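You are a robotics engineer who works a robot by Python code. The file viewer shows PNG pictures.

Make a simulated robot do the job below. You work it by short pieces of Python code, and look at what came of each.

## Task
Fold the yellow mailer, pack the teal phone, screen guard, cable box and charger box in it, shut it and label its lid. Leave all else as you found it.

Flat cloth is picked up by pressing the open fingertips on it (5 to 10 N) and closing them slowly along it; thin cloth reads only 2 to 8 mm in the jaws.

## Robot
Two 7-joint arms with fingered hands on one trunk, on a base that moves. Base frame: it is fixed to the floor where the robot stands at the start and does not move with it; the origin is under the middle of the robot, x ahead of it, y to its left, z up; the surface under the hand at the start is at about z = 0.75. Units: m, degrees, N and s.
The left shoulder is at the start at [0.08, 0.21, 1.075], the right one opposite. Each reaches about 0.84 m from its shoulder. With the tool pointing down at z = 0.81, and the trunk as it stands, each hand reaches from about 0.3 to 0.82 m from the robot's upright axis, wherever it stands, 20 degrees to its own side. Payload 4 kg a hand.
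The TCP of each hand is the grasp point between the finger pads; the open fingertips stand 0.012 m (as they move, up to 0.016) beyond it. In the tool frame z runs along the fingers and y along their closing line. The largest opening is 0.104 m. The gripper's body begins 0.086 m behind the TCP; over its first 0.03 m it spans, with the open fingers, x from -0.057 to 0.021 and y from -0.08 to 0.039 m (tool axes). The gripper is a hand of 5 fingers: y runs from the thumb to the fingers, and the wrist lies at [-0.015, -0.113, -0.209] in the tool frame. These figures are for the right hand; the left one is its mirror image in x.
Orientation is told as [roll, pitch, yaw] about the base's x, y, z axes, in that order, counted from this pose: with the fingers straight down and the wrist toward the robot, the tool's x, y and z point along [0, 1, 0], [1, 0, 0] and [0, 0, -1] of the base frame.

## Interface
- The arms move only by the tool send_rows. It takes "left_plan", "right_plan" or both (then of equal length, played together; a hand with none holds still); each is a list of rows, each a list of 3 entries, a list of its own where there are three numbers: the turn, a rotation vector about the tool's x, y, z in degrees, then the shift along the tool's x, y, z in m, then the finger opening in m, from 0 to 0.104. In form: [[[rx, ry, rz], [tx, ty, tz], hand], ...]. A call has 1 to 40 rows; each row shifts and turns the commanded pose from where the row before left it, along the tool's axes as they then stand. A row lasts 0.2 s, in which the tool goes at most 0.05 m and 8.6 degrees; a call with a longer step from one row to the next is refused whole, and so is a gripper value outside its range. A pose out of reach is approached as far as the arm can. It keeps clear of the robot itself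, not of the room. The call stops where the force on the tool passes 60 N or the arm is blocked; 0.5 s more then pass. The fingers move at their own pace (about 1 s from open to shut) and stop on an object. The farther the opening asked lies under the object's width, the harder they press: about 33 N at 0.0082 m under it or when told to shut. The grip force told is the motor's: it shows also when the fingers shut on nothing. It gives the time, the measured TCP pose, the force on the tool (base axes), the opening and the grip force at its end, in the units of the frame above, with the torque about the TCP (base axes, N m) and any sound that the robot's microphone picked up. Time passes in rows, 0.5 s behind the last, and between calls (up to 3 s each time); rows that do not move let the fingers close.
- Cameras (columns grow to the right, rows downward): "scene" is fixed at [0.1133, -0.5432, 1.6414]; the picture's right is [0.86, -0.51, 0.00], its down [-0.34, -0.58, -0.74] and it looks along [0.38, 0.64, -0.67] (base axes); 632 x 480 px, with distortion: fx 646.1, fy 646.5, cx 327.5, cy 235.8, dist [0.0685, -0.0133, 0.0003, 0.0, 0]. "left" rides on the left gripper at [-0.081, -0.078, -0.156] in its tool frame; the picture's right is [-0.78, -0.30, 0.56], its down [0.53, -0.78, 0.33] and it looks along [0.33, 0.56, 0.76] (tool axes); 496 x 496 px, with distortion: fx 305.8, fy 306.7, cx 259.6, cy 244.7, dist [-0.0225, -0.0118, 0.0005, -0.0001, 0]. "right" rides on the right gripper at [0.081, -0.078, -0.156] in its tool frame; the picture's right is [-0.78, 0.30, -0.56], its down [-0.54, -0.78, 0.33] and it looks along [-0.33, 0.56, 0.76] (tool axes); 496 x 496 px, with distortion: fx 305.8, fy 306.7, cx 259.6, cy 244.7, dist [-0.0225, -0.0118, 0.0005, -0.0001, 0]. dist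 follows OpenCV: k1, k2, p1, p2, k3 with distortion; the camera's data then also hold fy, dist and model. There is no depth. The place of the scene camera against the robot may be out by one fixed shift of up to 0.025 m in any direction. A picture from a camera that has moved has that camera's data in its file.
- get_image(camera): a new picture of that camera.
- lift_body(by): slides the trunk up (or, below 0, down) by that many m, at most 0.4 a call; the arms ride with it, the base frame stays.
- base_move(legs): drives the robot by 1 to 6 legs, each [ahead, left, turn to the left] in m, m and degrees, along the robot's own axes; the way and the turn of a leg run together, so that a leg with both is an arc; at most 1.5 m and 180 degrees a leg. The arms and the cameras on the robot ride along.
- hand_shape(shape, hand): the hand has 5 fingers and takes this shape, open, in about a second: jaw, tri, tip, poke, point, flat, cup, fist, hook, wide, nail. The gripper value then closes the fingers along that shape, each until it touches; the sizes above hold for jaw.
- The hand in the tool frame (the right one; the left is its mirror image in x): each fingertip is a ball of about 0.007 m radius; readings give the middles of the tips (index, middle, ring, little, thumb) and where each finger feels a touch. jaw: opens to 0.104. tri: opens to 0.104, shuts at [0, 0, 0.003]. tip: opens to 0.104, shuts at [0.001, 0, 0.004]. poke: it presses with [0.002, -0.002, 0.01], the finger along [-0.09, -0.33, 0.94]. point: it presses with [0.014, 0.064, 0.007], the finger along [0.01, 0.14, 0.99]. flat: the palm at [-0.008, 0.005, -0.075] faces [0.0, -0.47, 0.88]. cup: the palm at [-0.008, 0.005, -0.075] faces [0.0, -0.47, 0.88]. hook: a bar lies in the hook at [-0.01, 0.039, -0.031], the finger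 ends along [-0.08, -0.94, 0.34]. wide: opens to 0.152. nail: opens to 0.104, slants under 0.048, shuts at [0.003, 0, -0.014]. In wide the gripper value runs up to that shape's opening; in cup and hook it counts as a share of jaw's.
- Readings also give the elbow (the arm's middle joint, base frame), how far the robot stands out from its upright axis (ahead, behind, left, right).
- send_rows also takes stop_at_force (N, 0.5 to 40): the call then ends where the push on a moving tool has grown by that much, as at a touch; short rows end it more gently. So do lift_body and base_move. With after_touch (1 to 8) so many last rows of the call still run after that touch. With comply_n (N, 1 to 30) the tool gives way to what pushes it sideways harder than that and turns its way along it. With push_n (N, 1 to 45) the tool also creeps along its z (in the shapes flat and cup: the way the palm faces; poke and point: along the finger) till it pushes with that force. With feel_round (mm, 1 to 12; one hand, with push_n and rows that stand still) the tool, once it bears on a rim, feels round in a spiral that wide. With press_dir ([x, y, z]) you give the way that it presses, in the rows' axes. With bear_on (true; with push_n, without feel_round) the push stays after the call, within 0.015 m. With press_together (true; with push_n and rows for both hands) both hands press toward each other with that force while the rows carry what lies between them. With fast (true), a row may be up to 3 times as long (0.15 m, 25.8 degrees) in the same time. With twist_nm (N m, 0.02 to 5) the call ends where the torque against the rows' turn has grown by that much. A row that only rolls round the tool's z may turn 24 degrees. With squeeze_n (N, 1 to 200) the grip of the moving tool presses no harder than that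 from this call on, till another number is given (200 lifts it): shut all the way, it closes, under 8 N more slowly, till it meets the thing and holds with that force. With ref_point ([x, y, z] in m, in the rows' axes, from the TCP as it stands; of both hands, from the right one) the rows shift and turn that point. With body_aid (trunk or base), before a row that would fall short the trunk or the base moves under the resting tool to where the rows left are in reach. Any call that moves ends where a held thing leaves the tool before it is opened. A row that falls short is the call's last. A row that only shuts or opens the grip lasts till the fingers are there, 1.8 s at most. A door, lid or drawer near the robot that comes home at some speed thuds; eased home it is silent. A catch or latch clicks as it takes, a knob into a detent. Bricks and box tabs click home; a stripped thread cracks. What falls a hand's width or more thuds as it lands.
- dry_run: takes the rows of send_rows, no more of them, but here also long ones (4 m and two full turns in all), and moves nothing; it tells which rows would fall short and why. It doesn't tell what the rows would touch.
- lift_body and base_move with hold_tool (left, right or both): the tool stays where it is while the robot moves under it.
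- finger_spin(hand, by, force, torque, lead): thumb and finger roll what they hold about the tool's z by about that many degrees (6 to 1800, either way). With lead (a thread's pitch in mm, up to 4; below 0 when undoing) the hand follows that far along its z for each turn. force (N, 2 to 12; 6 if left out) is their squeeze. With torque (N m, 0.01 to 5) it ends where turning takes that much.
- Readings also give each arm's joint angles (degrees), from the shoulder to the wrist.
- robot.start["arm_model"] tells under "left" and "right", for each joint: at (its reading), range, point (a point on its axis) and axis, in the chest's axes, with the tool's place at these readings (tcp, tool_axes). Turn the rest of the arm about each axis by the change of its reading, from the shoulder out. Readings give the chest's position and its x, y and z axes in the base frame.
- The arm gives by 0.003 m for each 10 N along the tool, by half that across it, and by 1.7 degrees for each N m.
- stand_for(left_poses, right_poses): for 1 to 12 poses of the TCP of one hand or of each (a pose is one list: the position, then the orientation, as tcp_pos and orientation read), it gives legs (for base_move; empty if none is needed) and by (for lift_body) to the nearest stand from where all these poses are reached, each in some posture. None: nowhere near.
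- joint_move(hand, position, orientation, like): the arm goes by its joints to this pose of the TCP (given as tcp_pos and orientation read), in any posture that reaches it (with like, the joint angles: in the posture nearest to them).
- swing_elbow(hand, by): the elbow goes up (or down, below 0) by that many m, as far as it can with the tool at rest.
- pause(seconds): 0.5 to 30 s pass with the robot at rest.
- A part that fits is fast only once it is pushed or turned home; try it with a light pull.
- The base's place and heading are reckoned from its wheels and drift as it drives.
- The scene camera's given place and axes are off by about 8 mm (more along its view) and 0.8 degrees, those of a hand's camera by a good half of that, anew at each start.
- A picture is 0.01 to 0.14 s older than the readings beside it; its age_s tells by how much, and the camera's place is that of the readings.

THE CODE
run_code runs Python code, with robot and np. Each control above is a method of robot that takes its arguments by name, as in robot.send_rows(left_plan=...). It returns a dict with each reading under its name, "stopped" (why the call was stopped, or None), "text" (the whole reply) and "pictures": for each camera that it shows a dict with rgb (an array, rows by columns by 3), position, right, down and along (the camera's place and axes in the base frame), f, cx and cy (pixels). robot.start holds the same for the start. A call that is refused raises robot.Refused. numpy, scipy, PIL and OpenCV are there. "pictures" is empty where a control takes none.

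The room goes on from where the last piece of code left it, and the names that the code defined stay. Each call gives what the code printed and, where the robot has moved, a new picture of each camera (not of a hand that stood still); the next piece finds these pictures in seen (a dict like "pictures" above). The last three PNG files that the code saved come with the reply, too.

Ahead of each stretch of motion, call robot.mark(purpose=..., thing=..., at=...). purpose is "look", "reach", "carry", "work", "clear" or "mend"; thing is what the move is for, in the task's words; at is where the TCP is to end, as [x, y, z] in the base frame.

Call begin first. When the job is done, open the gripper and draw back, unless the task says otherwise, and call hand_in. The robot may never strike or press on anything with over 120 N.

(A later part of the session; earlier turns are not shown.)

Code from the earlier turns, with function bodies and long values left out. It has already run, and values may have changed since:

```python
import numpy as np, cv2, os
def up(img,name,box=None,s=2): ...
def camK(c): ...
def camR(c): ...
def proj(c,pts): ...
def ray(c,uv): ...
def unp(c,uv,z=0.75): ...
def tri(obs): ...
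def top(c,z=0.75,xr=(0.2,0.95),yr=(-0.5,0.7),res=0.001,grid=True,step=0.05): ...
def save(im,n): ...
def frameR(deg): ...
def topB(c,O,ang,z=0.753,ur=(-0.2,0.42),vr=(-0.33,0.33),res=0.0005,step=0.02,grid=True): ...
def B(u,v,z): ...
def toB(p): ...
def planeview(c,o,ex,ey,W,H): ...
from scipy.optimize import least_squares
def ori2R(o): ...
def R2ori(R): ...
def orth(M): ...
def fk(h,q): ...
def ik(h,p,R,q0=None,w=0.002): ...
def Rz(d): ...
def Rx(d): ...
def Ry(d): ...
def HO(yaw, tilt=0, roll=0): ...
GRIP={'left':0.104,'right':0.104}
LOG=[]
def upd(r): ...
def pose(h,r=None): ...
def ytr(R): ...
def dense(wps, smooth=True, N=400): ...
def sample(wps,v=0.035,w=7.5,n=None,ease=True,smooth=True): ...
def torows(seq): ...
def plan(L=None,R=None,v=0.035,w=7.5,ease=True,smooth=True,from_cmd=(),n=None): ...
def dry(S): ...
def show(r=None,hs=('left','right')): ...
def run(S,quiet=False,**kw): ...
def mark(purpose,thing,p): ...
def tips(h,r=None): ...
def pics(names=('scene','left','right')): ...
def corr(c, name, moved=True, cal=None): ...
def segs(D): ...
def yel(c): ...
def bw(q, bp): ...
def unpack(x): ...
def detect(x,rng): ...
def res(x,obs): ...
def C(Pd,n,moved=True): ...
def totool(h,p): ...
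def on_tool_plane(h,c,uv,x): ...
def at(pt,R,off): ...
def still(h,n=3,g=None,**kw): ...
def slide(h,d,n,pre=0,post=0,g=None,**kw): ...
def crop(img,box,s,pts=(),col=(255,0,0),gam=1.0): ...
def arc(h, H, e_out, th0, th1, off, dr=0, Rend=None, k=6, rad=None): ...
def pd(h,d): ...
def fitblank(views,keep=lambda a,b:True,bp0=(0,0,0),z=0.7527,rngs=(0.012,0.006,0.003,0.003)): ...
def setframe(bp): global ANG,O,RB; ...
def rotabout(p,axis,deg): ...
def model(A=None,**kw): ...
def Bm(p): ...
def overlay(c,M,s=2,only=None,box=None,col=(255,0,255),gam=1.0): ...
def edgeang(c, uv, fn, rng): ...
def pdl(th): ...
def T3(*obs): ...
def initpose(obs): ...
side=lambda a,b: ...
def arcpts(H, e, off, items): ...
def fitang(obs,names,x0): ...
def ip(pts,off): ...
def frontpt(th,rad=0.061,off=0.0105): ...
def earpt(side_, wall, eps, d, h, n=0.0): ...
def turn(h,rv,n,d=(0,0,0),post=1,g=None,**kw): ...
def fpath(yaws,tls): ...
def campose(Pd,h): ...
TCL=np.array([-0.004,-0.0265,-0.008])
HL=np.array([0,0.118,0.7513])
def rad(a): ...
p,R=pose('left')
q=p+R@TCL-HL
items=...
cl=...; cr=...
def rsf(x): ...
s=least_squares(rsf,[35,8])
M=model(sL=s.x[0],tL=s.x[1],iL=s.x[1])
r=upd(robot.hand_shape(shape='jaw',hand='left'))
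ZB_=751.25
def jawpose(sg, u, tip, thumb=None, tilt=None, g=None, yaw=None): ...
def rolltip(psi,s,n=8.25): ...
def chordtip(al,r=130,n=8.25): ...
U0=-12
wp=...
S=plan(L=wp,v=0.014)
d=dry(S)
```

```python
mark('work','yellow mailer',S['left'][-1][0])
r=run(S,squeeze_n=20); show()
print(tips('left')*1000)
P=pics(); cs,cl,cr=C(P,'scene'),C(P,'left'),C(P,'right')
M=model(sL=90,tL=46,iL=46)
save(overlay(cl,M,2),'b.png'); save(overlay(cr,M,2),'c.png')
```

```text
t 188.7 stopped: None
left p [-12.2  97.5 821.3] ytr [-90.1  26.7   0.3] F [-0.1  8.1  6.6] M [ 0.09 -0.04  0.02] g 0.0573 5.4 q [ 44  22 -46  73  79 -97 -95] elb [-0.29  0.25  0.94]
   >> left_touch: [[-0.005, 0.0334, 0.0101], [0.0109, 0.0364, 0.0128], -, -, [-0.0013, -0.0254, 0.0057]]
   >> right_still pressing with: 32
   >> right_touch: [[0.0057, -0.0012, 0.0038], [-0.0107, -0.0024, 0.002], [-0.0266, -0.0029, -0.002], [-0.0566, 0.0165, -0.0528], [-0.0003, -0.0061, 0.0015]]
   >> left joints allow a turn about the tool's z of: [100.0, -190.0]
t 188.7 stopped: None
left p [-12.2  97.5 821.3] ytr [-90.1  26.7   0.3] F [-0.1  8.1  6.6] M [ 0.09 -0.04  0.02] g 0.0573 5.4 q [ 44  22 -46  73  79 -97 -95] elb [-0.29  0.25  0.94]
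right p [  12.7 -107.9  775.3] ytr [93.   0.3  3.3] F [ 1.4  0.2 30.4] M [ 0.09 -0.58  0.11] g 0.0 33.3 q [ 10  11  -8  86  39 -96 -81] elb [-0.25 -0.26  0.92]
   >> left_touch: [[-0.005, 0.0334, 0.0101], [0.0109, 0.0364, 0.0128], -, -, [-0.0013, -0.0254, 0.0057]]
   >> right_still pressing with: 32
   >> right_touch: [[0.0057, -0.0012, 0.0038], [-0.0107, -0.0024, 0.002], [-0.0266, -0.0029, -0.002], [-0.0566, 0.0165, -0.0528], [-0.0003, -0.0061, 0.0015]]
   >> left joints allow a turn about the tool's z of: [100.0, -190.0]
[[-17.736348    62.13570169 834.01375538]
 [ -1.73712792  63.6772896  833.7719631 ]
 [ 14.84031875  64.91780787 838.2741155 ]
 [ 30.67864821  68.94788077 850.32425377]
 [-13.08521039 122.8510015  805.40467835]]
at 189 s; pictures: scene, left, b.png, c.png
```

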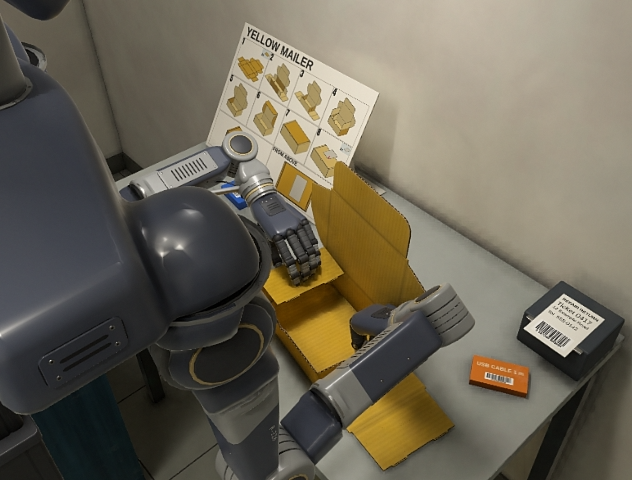

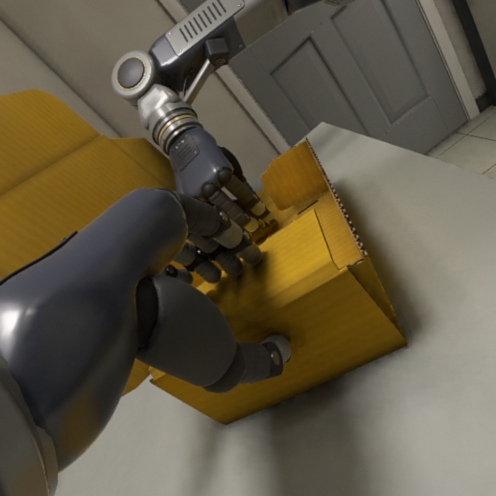

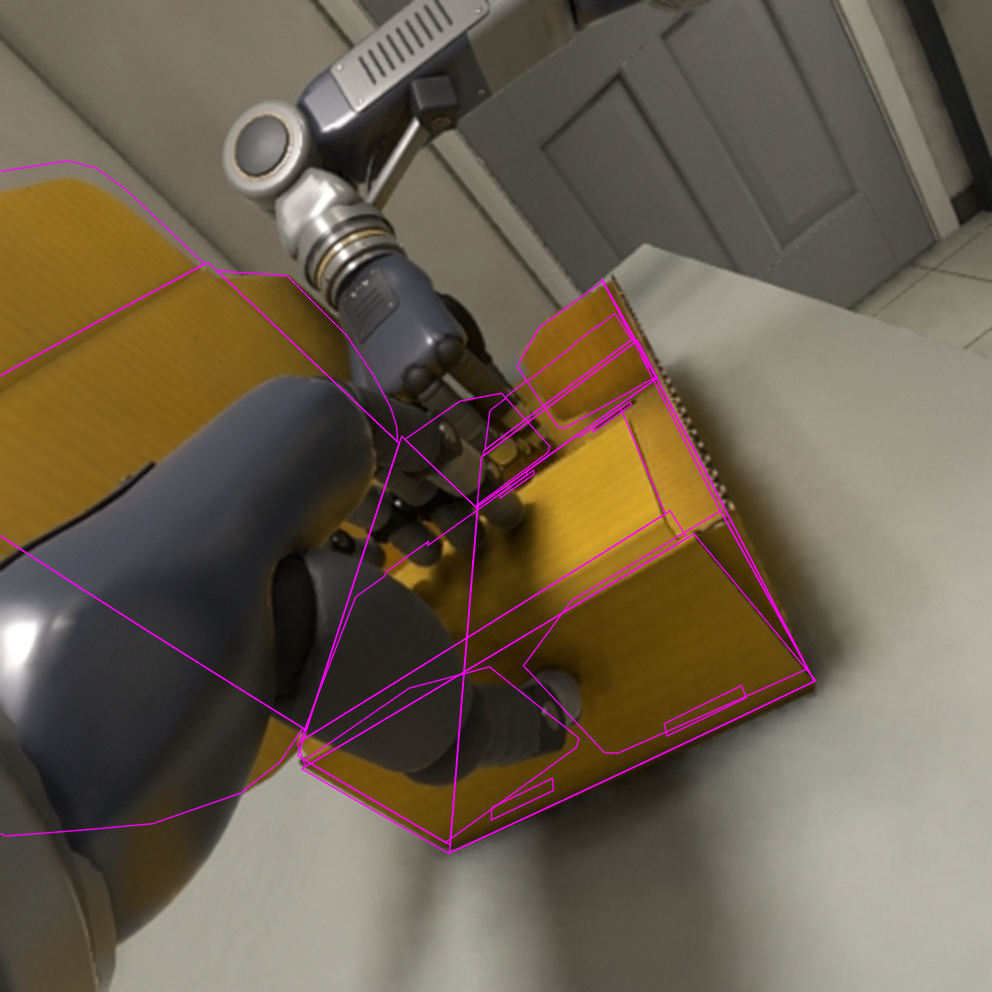

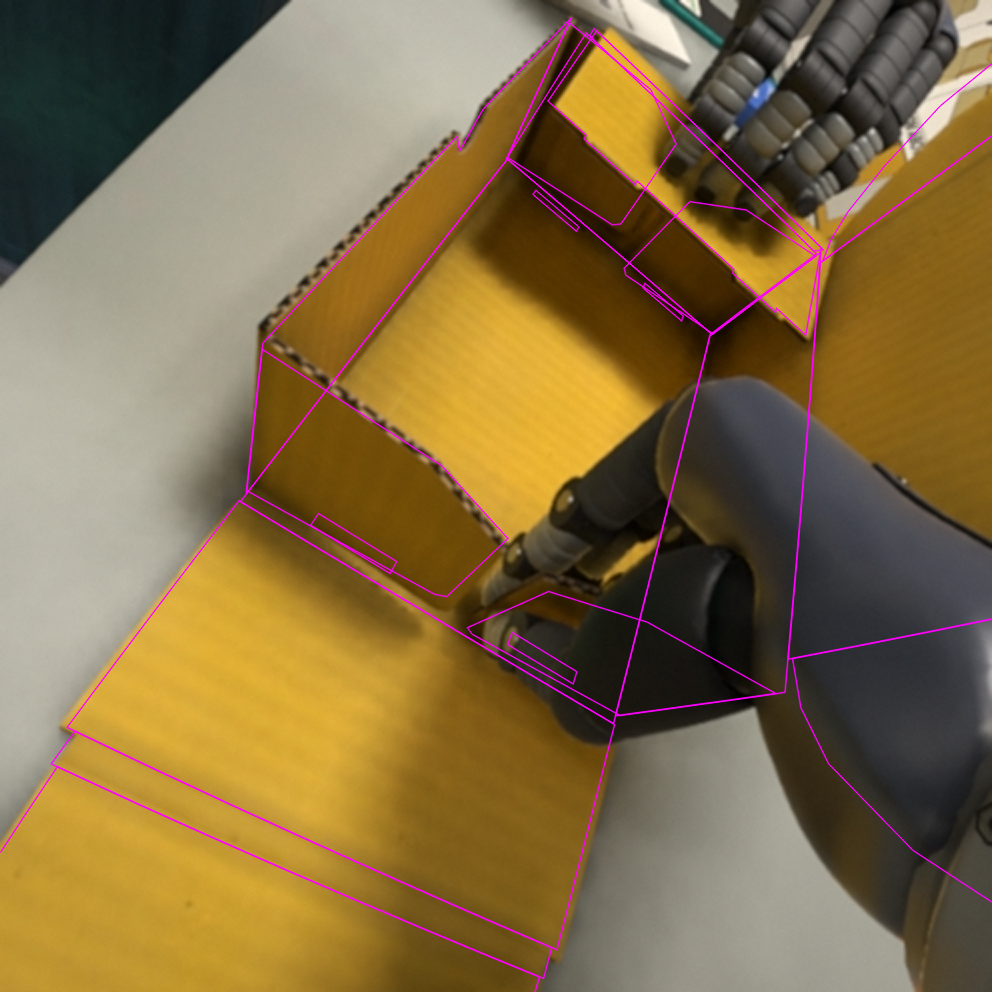

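```python
GRIP['left']=0.0600
wp=[jawpose(1,U0,rolltip(114,49),(-7.5,46)),jawpose(1,U0,rolltip(136,47),(-7.5,40)),jawpose(1,U0,rolltip(157,45),(-7.5,33.5)),jawpose(1,U0,rolltip(174,44),(-7.5,29))]
for w_ in wp: print(np.round(w_[0]*1000,1),ytr(w_[1]),round(w_[2],4))
S=plan(L=wp,v=0.007,w=4,ease=False)
d=dry(S); print(np.round([s[2] for s in S['left']],4))
if 'every row is in reach' in d['text']:
    mark('work','yellow mailer',S['left'][-1][0])
    r=run(S,squeeze_n=20); show()
    print(tips('left')*1000)
    P=pics(); cs,cl,cr=C(P,'scene'),C(P,'left'),C(P,'right')
    M=model(sL=90,tL=87,iL=87)
    save(overlay(cl,M,2),'b.png'); save(overlay(cr,M,4,box=(220,0,450,200)),'c.png')
```

```text
[-12.   94.8 809.2] [-90.   15.2   0. ] 0.0496
[-12.   98.6 797.7] [-90.    6.3   0. ] 0.0388
[-12.  104.8 788.7] [-90.    1.3   0. ] 0.0255
[-12.  110.8 783.5] [-90.  -1.   0.] 0.0133
8 rows; every row is in reach
left fingertips at the last pose, as now bent (base frame): [[0.459, 0.163, 0.776], [0.475, 0.165, 0.777], [0.491, 0.165, 0.781], [0.507, 0.163, 0.792], [0.46, 0.23, 0.779]]
[0.06   0.0565 0.0529 0.0493 0.0446 0.0399 0.0317 0.0234 0.0133]
t 191.1 stopped: stopped in row 8 (left hand): the held thing left the tool; the commanded pose is now the measured one
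left p [-10.4 104.2 785.5] ytr [-90.5   0.1   0. ] F [ 0.8 -3.   1.4] M [-0.05 -0.03 -0.01] g 0.0447 5.5 q [ 41  23 -57  83  56 -91 -82] elb [-0.29  0.26  0.95]
   >> left_touch: [-, [0.0119, 0.0278, 0.0078], -, -, [-0.0011, -0.0143, 0.0014]]
   >> right_still pressing with: 32
   >> right_touch: [[0.0058, -0.0007, 0.0043], [-0.0106, -0.0015, 0.0019], [-0.0271, -0.0031, -0.0011], [-0.0557, 0.016, -0.0526], [0.0004, -0.0058, 0.0022]]
   >> left joints allow a turn about the tool's z of: [130.0, -200.0]
   >> stopped in row 8 (left hand): the held thing left the tool; the commanded pose is now the measured one
t 191.1 stopped: stopped in row 8 (left hand): the held thing left the tool; the commanded pose is now the measured one
left p [-10.4 104.2 785.5] ytr [-90.5   0.1   0. ] F [ 0.8 -3.   1.4] M [-0.05 -0.03 -0.01] g 0.0447 5.5 q [ 41  23 -57  83  56 -91 -82] elb [-0.29  0.26  0.95]
right p [  12.9 -108.4  775.4] ytr [93.3  0.1  3.4] F [ 1.2  0.2 31.5] M [-0.03 -0.49  0.19] g 0.0 32.6 q [ 10  11  -8  86  39 -96 -81] elb [-0.25 -0.25  0.93]
   >> left_touch: [-, [0.0119, 0.0278, 0.0078], -, -, [-0.0011, -0.0143, 0.0014]]
   >> right_still pressing with: 32
   >> right_touch: [[0.0058, -0.0007, 0.0043], [-0.0106, -0.0015, 0.0019], [-0.0271, -0.0031, -0.0011], [-0.0557, 0.016, -0.0526], [0.0004, -0.0058, 0.0022]]
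   >> left joints allow a turn about the tool's z of: [130.0, -200.0]
   >> stopped in row 8 (left hand): the held thing left the tool; the commanded pose is now the measured one
[[-1.58041260e+01  6.97297421e+01  7.81960219e+02]
 [-2.79906727e-01  7.27062616e+01  7.82054809e+02]
 [ 1.63212046e+01  7.27795197e+01  7.85254455e+02]
 [ 3.11224970e+01  7.28826587e+01  7.97354087e+02]
 [-1.14554504e+01  1.26000271e+02  7.83861954e+02]]
at 191 s; pictures: scene, left, b.png, c.png
```

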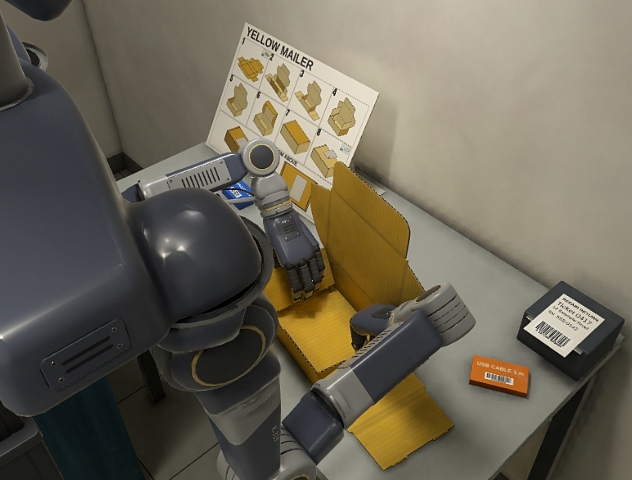

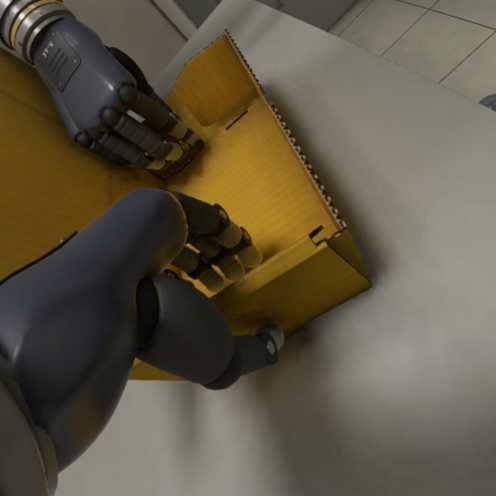

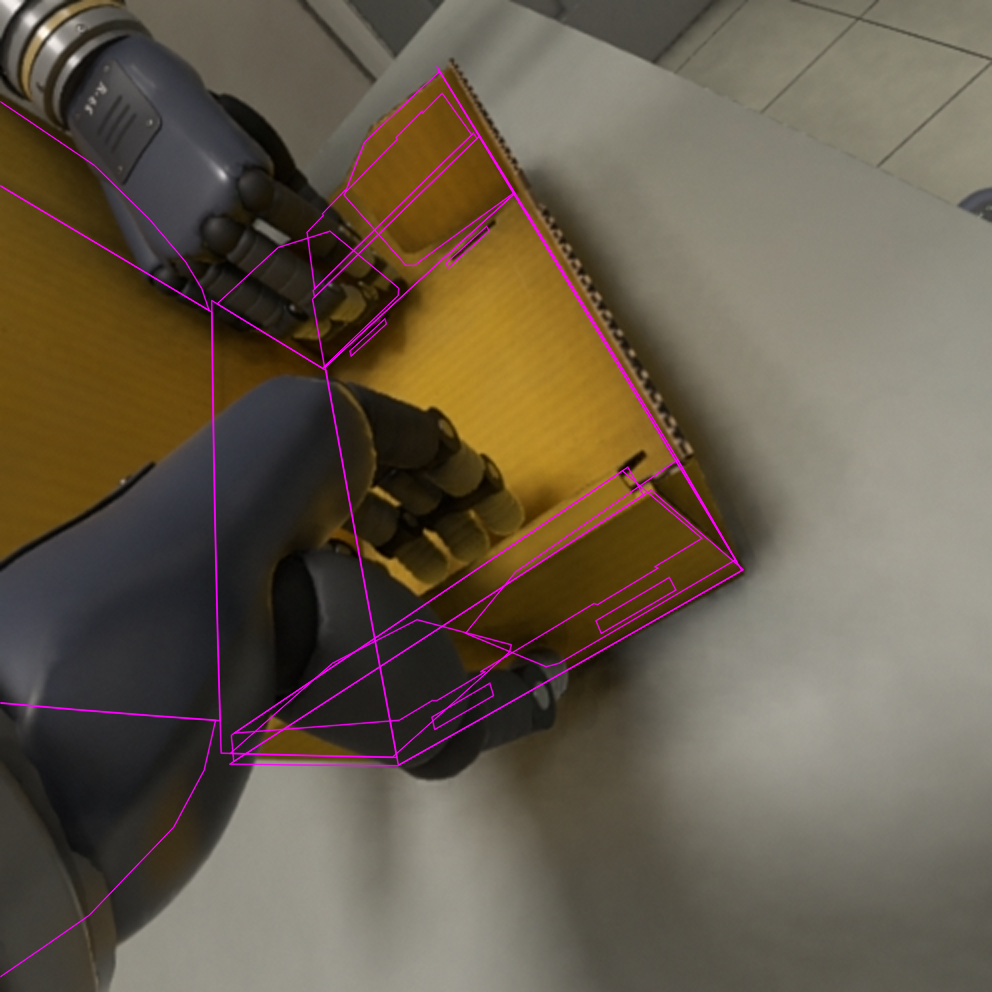

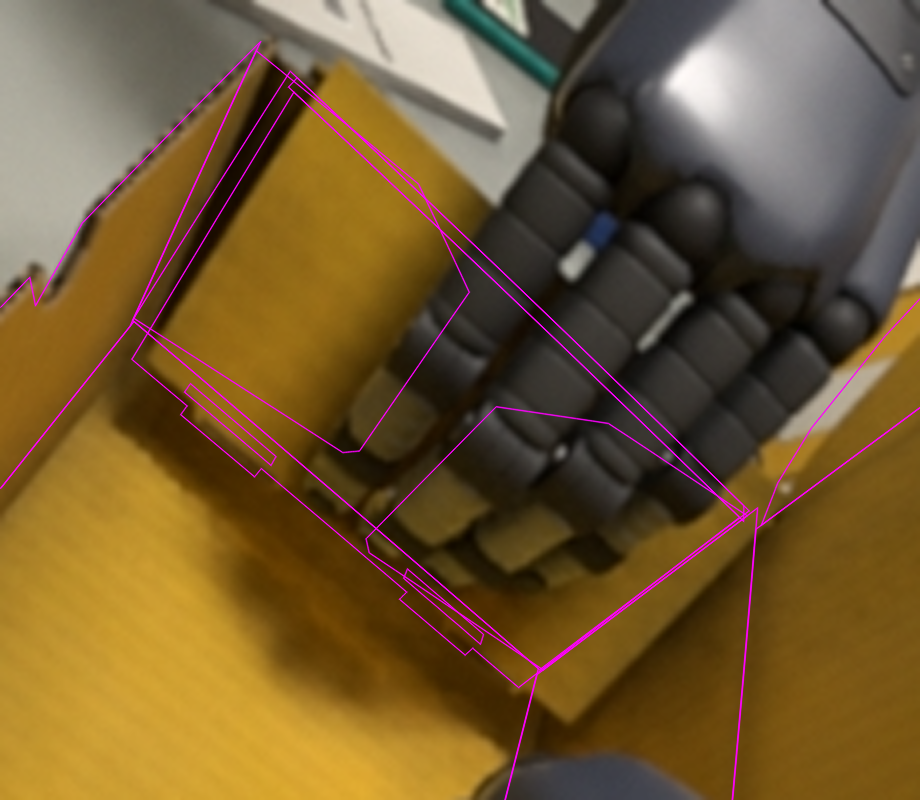

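```python
p,R=pose('left')
st=R.T@np.array([0,0.0024,-0.0005])
rows=[[[0,0,0],[float(x) for x in st],g] for g in (0.034,0.026,0.018,0.010)]+[[[0,0,0],[0,0,0],0.004]]
mark('work','yellow mailer',(-0.011,0.114,0.783))
r=upd(robot.send_rows(left_plan=rows,squeeze_n=20)); LOG.append(r); GRIP['left']=0.004; show()
print(tips('left')*1000)
P=pics(); cs,cl,cr=C(P,'scene'),C(P,'left'),C(P,'right')
M=model(sL=90,tL=87,iL=87)
save(overlay(cl,M,2),'b.png'); save(overlay(cr,M,4,box=(220,0,450,200)),'c.png')
```

```text
t 197.3 stopped: None
left p [-11.6 109.5 784.8] ytr [-90.6   0.4  -0.1] F [ 0.3 -8.1  2.9] M [-0.12 -0.01 -0.09] g 0.0419 5.0 q [ 42  24 -56  82  57 -92 -83] elb [-0.29  0.26  0.94]
right p [  12.6 -108.6  774.7] ytr [93.4  0.1  3.4] F [ 0.8  1.7 32.1] M [-0.07 -0.52  0.24] g 0.0 32.9 q [ 10  11  -8  86  39 -96 -81] elb [-0.25 -0.26  0.93]
   >> left_touch: [[-0.0067, 0.0294, 0.0069], [0.0127, 0.0291, 0.0069], [0.0272, 0.0273, 0.0027], -, -]
   >> right_still pressing with: 32
   >> right_touch: [[0.0061, -0.0013, 0.0043], [-0.0095, -0.0017, 0.0015], [-0.0272, -0.0029, -0.0008], [-0.0565, 0.0152, -0.0528], [0.0011, -0.0056, 0.0021]]
   >> left joints allow a turn about the tool's z of: [130.0, -200.0]
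[[-1.82625794e+01  7.52083233e+01  7.80950559e+02]
 [ 1.57223226e-01  7.70340501e+01  7.81604465e+02]
 [ 1.51633291e+01  7.71069107e+01  7.84276819e+02]
 [ 3.16188864e+01  8.03404439e+01  7.97624812e+02]
 [-1.27441783e+01  1.28266326e+02  7.82071088e+02]]
at 199 s; pictures: scene, left, b.png, c.png
```

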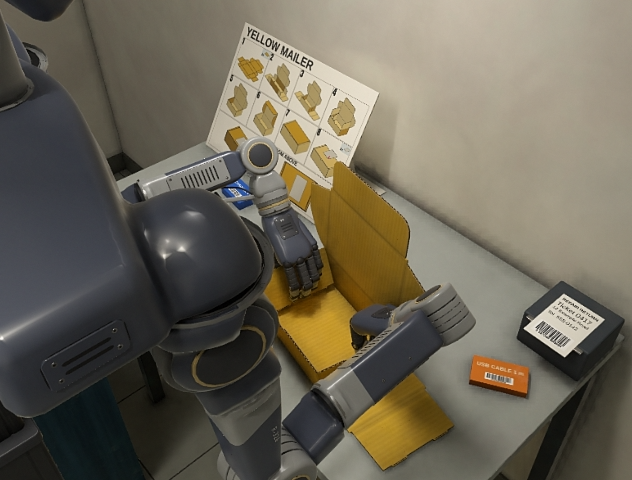

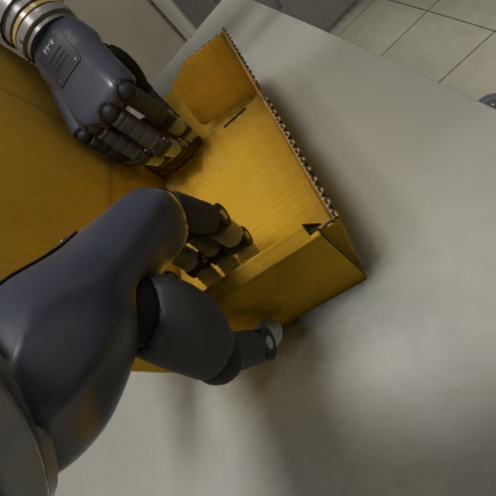

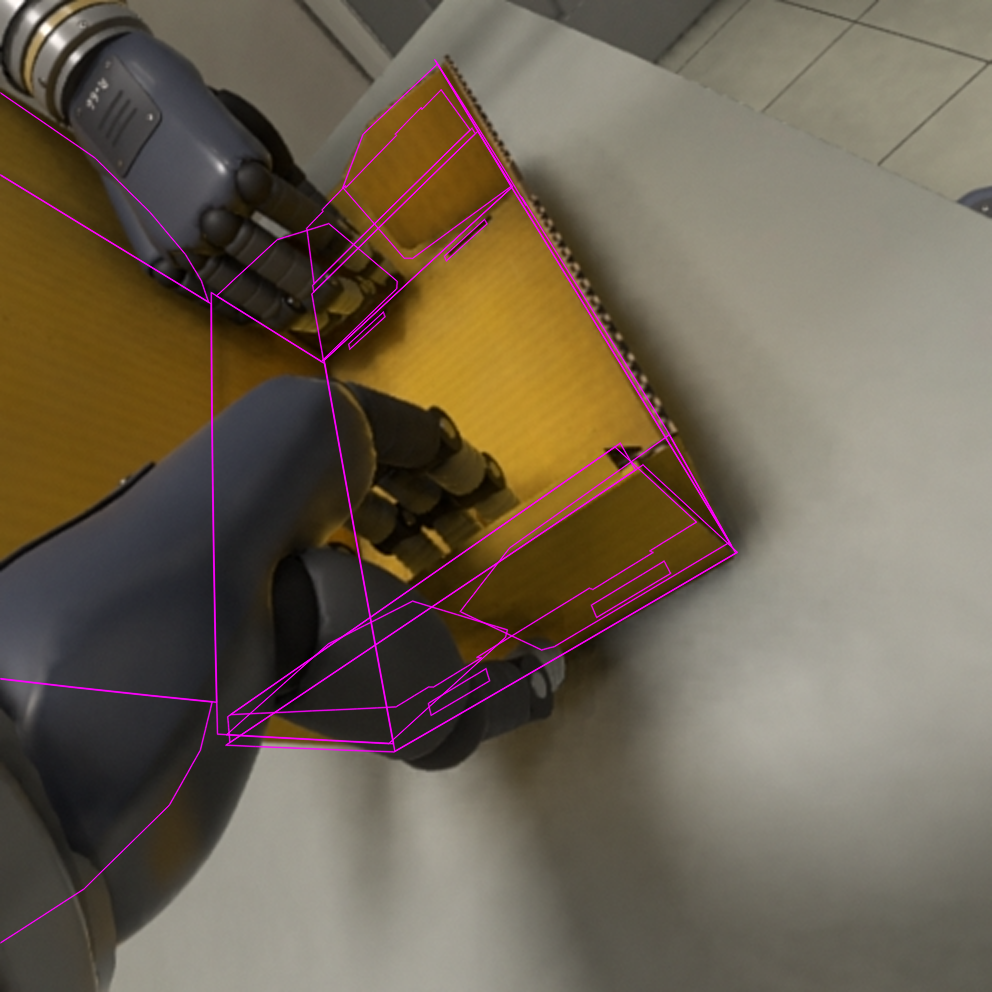

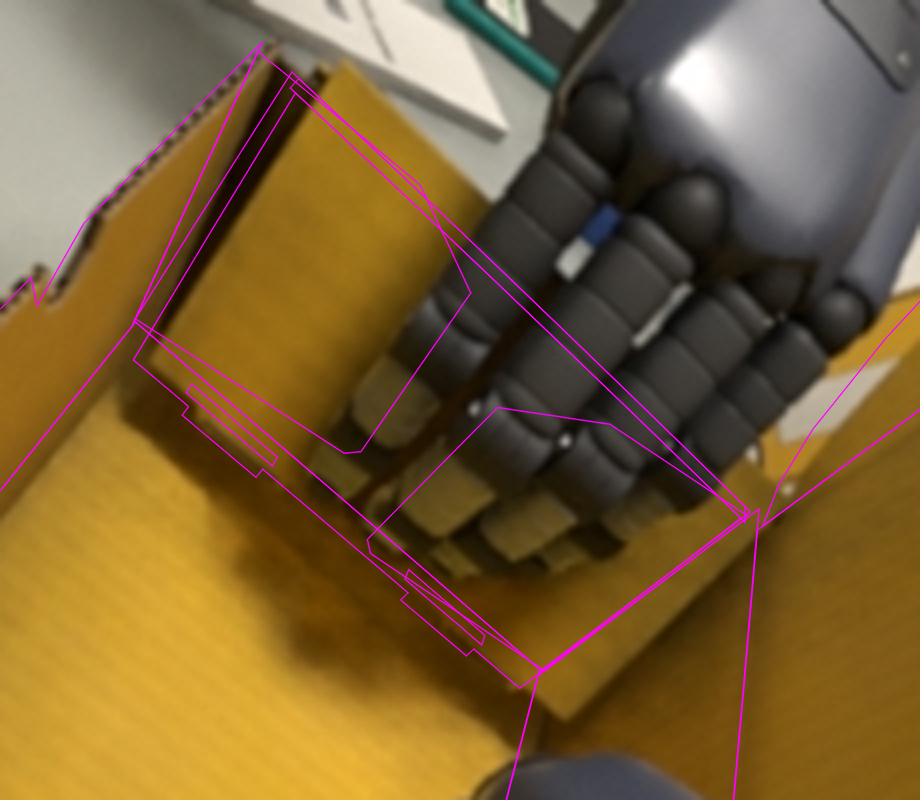

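```python
def rsf(x):
    M=model(sL=x[0],tL=x[1],iL=x[2])
    return np.r_[proj(cr,Bm(M['iL'][11]))[0]-np.array([257.5,88.75]), proj(cr,Bm(M['iL'][2]))[0]-np.array([361.75,180]), proj(cr,Bm(M['iL'][0]))[0]-np.array([306.3,15.5]),
      proj(cl,Bm(M['iL'][0]))[0]-np.array([607,450])/2, proj(cl,Bm(M['sL'][3]))[0]-np.array([632,470])/2]
s=least_squares(rsf,[90,70,70]); print(s.x,np.round(s.fun,1))
M=model(sL=s.x[0],tL=s.x[1],iL=s.x[2]); print(M['iL'][[1,2]]*1000)
save(crop(cl['rgb'],(240,180,390,300),7,gam=0.7),'b.png')
save(crop(cr['rgb'],(230,0,450,210),5,gam=0.7),'c.png')
save(overlay(cs,M,7,box=(250,220,380,350),gam=0.8),'a.png')
print(r['text'])
```

```text
[ 89.94800165  18.43802088 120.23348337] [-4.6 -3.  -0.2 -1.5 -6.4 -2.4  0.8  0.3  4.8 -3.2]
[[ 71.5        115.54109512 831.09159466]
 [ 69.          68.60608665 777.81772696]]
time: 197.3
left_tcp_pos: [0.4635, 0.2013, 0.7848]
left_orientation: [-0.1, -0.4, -87.2]
left_ft_force: [0.8, -8.1, 2.9]
left_moment: [-0.12, -0.02, -0.09]
left_grip_width: 0.0419
left_finger_force: 5.0
left_shape: jaw
left_fingertips: [[-0.0063, 0.0343, 0.0041], [0.0121, 0.0323, 0.0034], [0.0271, 0.0321, 0.0007], [0.0435, 0.0288, -0.0127], [-0.0013, -0.0188, 0.0026]]
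left_touch: [[-0.0067, 0.0294, 0.0069], [0.0127, 0.0291, 0.0069], [0.0272, 0.0273, 0.0027], -, -]
left_joint angles: [42.1, 23.6, -56.2, 82.1, 56.8, -91.6, -83.0]
left_elbow: [0.1776, 0.3333, 0.9421]
right_tcp_pos: [0.5005, -0.015, 0.7747]
right_orientation: [3.4, -0.1, 96.8]
right_ft_force: [0.7, 1.7, 32.1]
right_still pressing with: 32
right_moment: [-0.04, -0.52, 0.24]
right_grip_width: 0.0
right_finger_force: 32.9
right_shape: jaw
right_fingertips: [[0.0065, 0.0024, 0.0039], [-0.0105, 0.0019, 0.0025], [-0.0277, 0.0016, -0.0011], [-0.0399, 0.0011, -0.0126], [0.0016, -0.0093, 0.0014]]
right_touch: [[0.0061, -0.0013, 0.0043], [-0.0095, -0.0017, 0.0015], [-0.0272, -0.0029, -0.0008], [-0.0565, 0.0152, -0.0528], [0.0011, -0.0056, 0.0021]]
right_joint angles: [9.9, 11.2, -8.0, 85.9, 39.1, -96.4, -81.1]
right_elbow: [0.2516, -0.1777, 0.9308]
left joints allow a turn about the tool's z of: [130.0, -200.0]
trunk travel left (down, up): [-0.6, 0.24]
robot x, y, heading: [0.0897, 0.0132, 11.7]
stands out: [0.483, 0.27, 0.36, 0.285]
chest position: [0.0912, 0.0124, 1.2244]
chest axes: [[0.9788, 0.2049, 0.0006], [-0.2049, 0.9788, 0.0], [-0.0006, -0.0002, 1.0]]
at 199 s; pictures: b.png, c.png, a.png
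```

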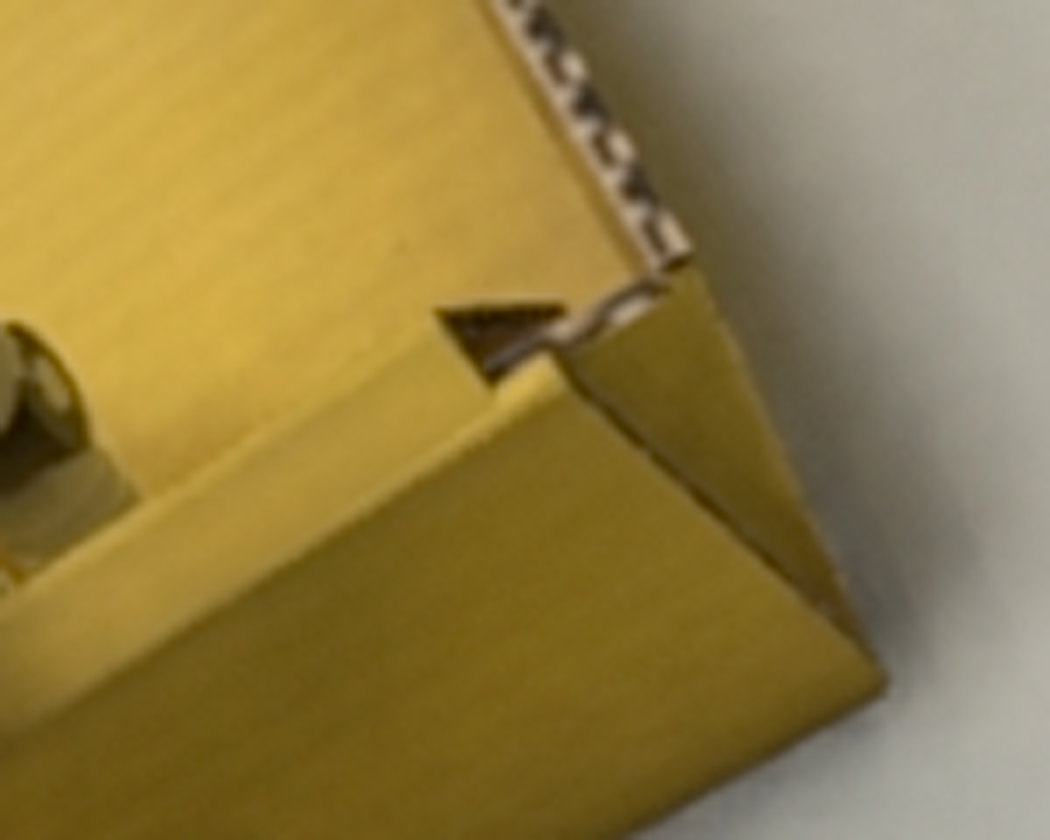

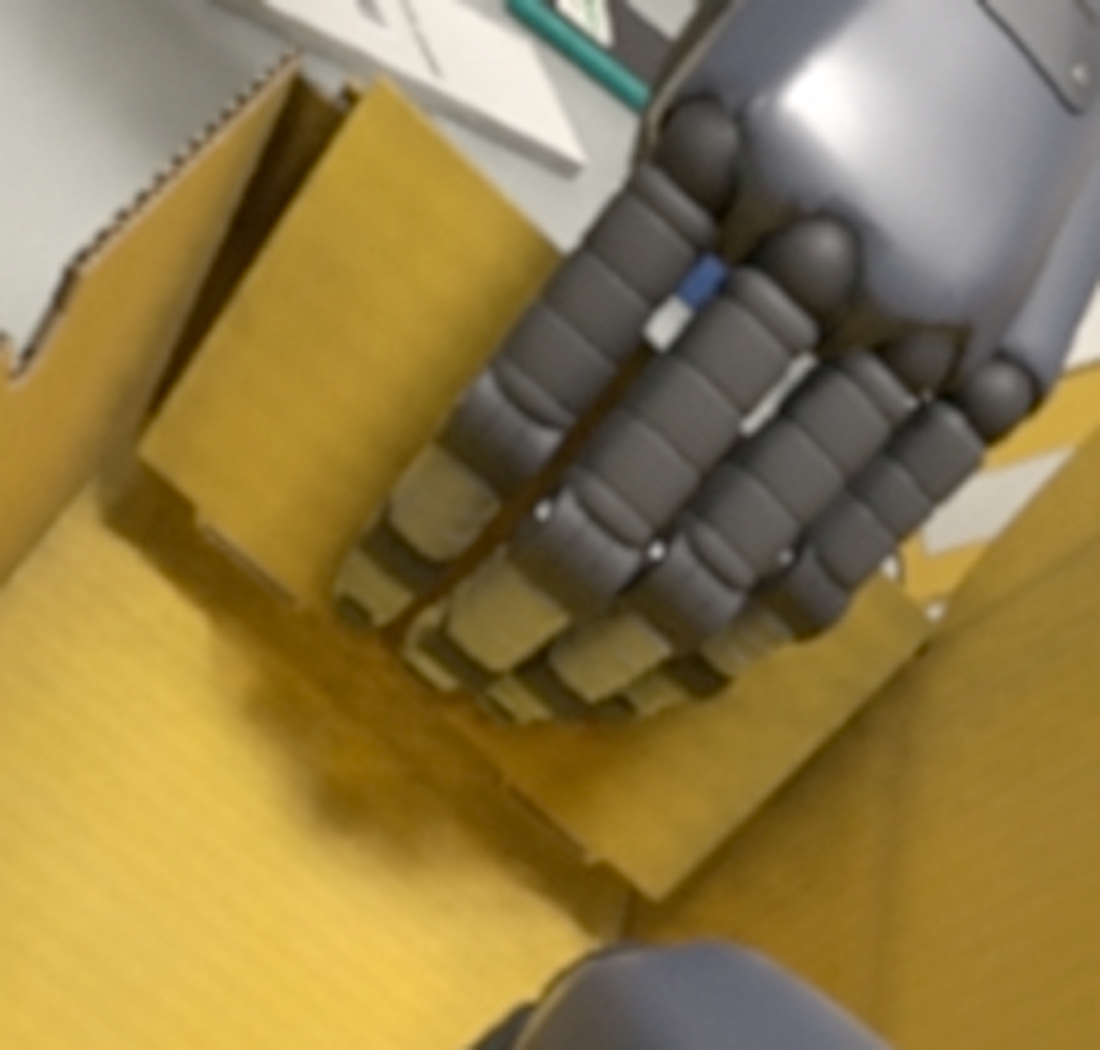

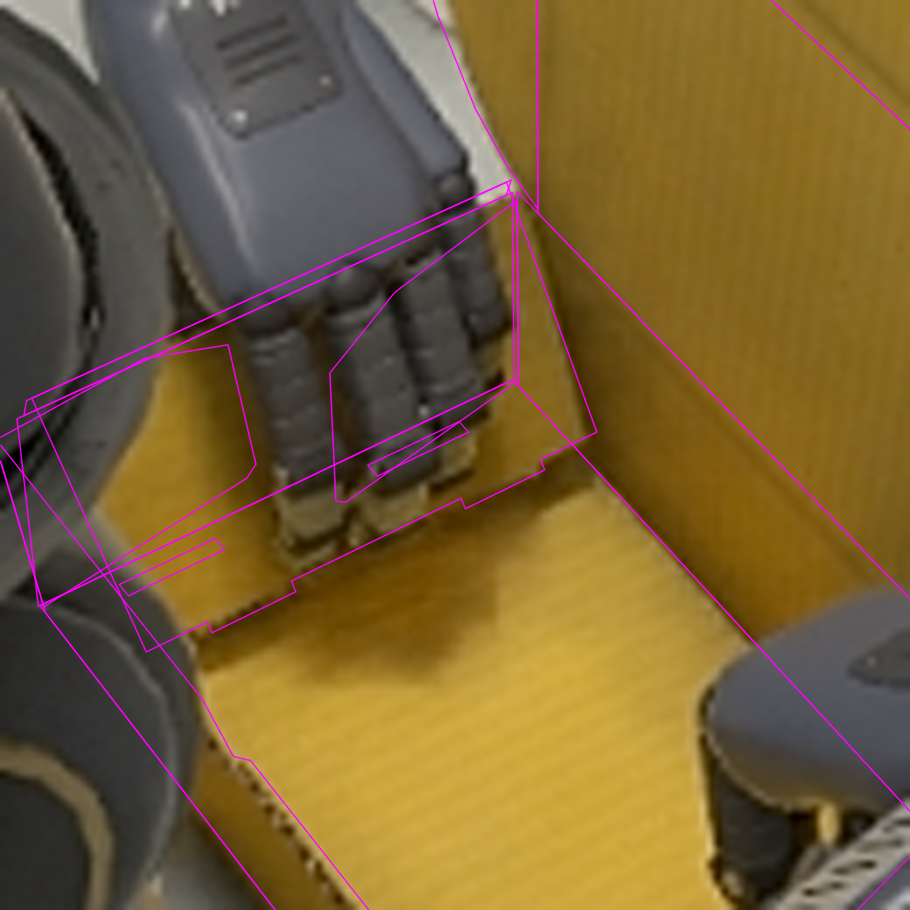

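```python
ims=[pics(['right'])['right']['rgb'].astype(float) for i in range(6)]
av=np.mean(ims,0)
box=(235,70,385,200)
g_=av[box[1]:box[3],box[0]:box[2],0]
g_=np.clip((g_-45)/(130-45),0,1)
im=cv2.resize((g_*255).astype(np.uint8),None,fx=7,fy=7,interpolation=cv2.INTER_CUBIC)
im=np.ascontiguousarray(np.stack([im]*3,-1))
save(im,'c.png')
c2=dict(cr); c2['rgb']=av.astype(np.uint8)
save(overlay(c2,model(sL=90,tL=18,iL=120,ebL=104),7,box=box,only=['eb','ef','slot','base'],gam=0.6),'b.png')
```

```text
at 204 s; pictures: c.png, b.png
```

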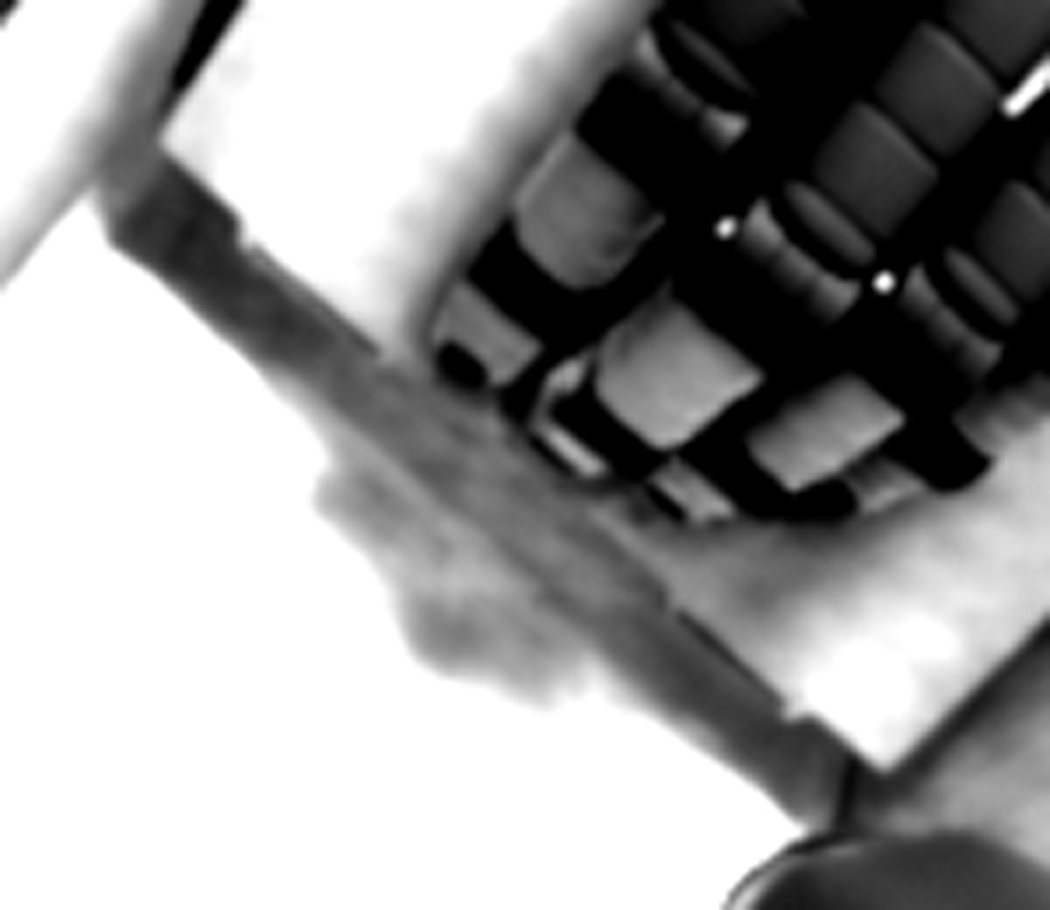

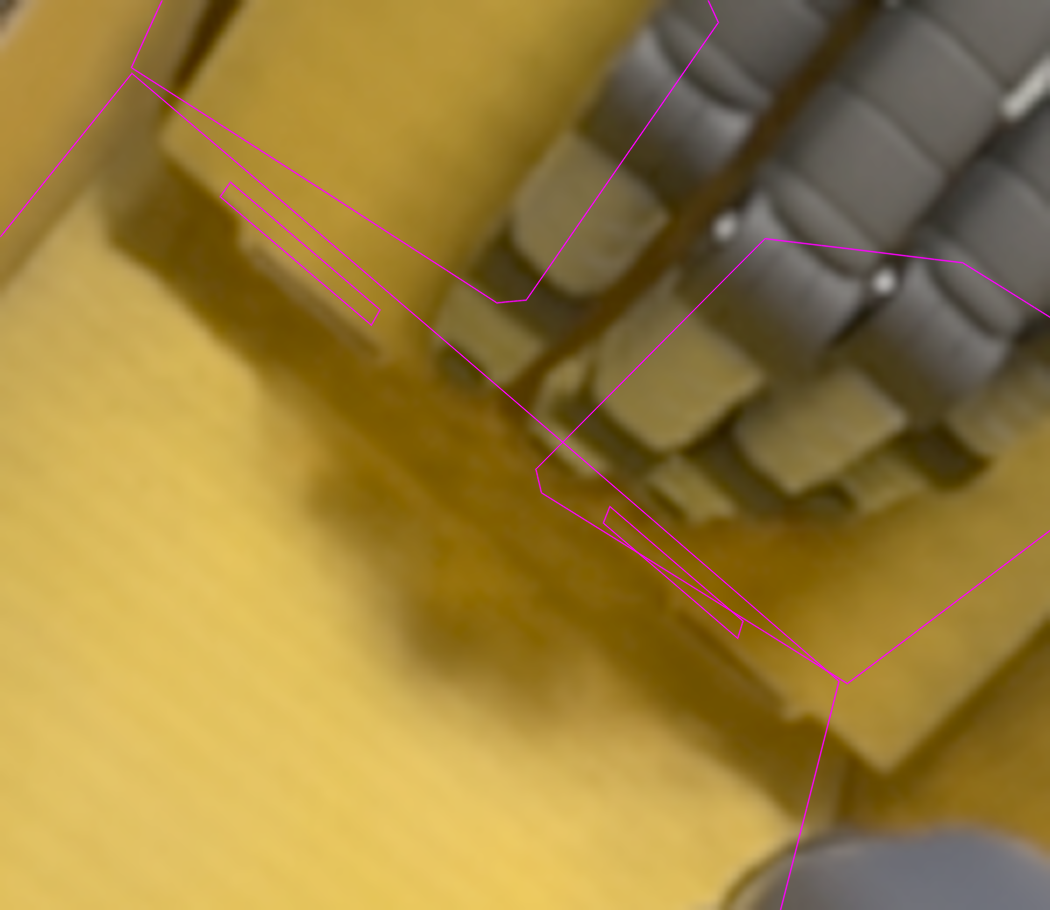

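```python
A=T3((cl,(338.6,215.7)),(cr,(288.4,11.6)))
Bq=T3((cl,(319.3,230)),(cr,(299,18)))
Cq=T3((cl,(302.9,224.6)),(cr,(306,16)))
Dq=T3((cl,(310.7,235.7)),(cr,(306,16)))
ims=[pics(['left'])['left']['rgb'].astype(float) for i in range(3)]
avl=np.mean(ims,0).astype(np.uint8)
save(crop(avl,(280,195,360,265),13,gam=0.7),'b.png')
save(crop(av.astype(np.uint8),(270,0,340,60),14,gam=0.7),'c.png')
c3=dict(cl); c3['rgb']=avl
a=overlay(c3,model(sL=90,tL=18,iL=120),6,box=(270,185,390,300),only=['sL','tL','iL'],gam=0.7)
b=overlay(c3,model(sL=90,tL=100,iL=40),6,box=(270,185,390,300),only=['sL','tL','iL'],gam=0.7)
save(np.hstack([a,b]),'a.png')
```

```text
[-82.8 117.4 824.9] [[-4.5, 3.5], [-2.2, -1.8]]
[-72.6 118.7 826.2] [[-5.1, 3.5], [-2.5, -1.7]]
[-68.6 115.6 832.3] [[-5.4, 3.6], [-2.7, -1.7]]
[-68.8 121.2 830.3] [[-5.6, 3.7], [-2.7, -1.7]]
at 207 s; pictures: b.png, c.png, a.png
```

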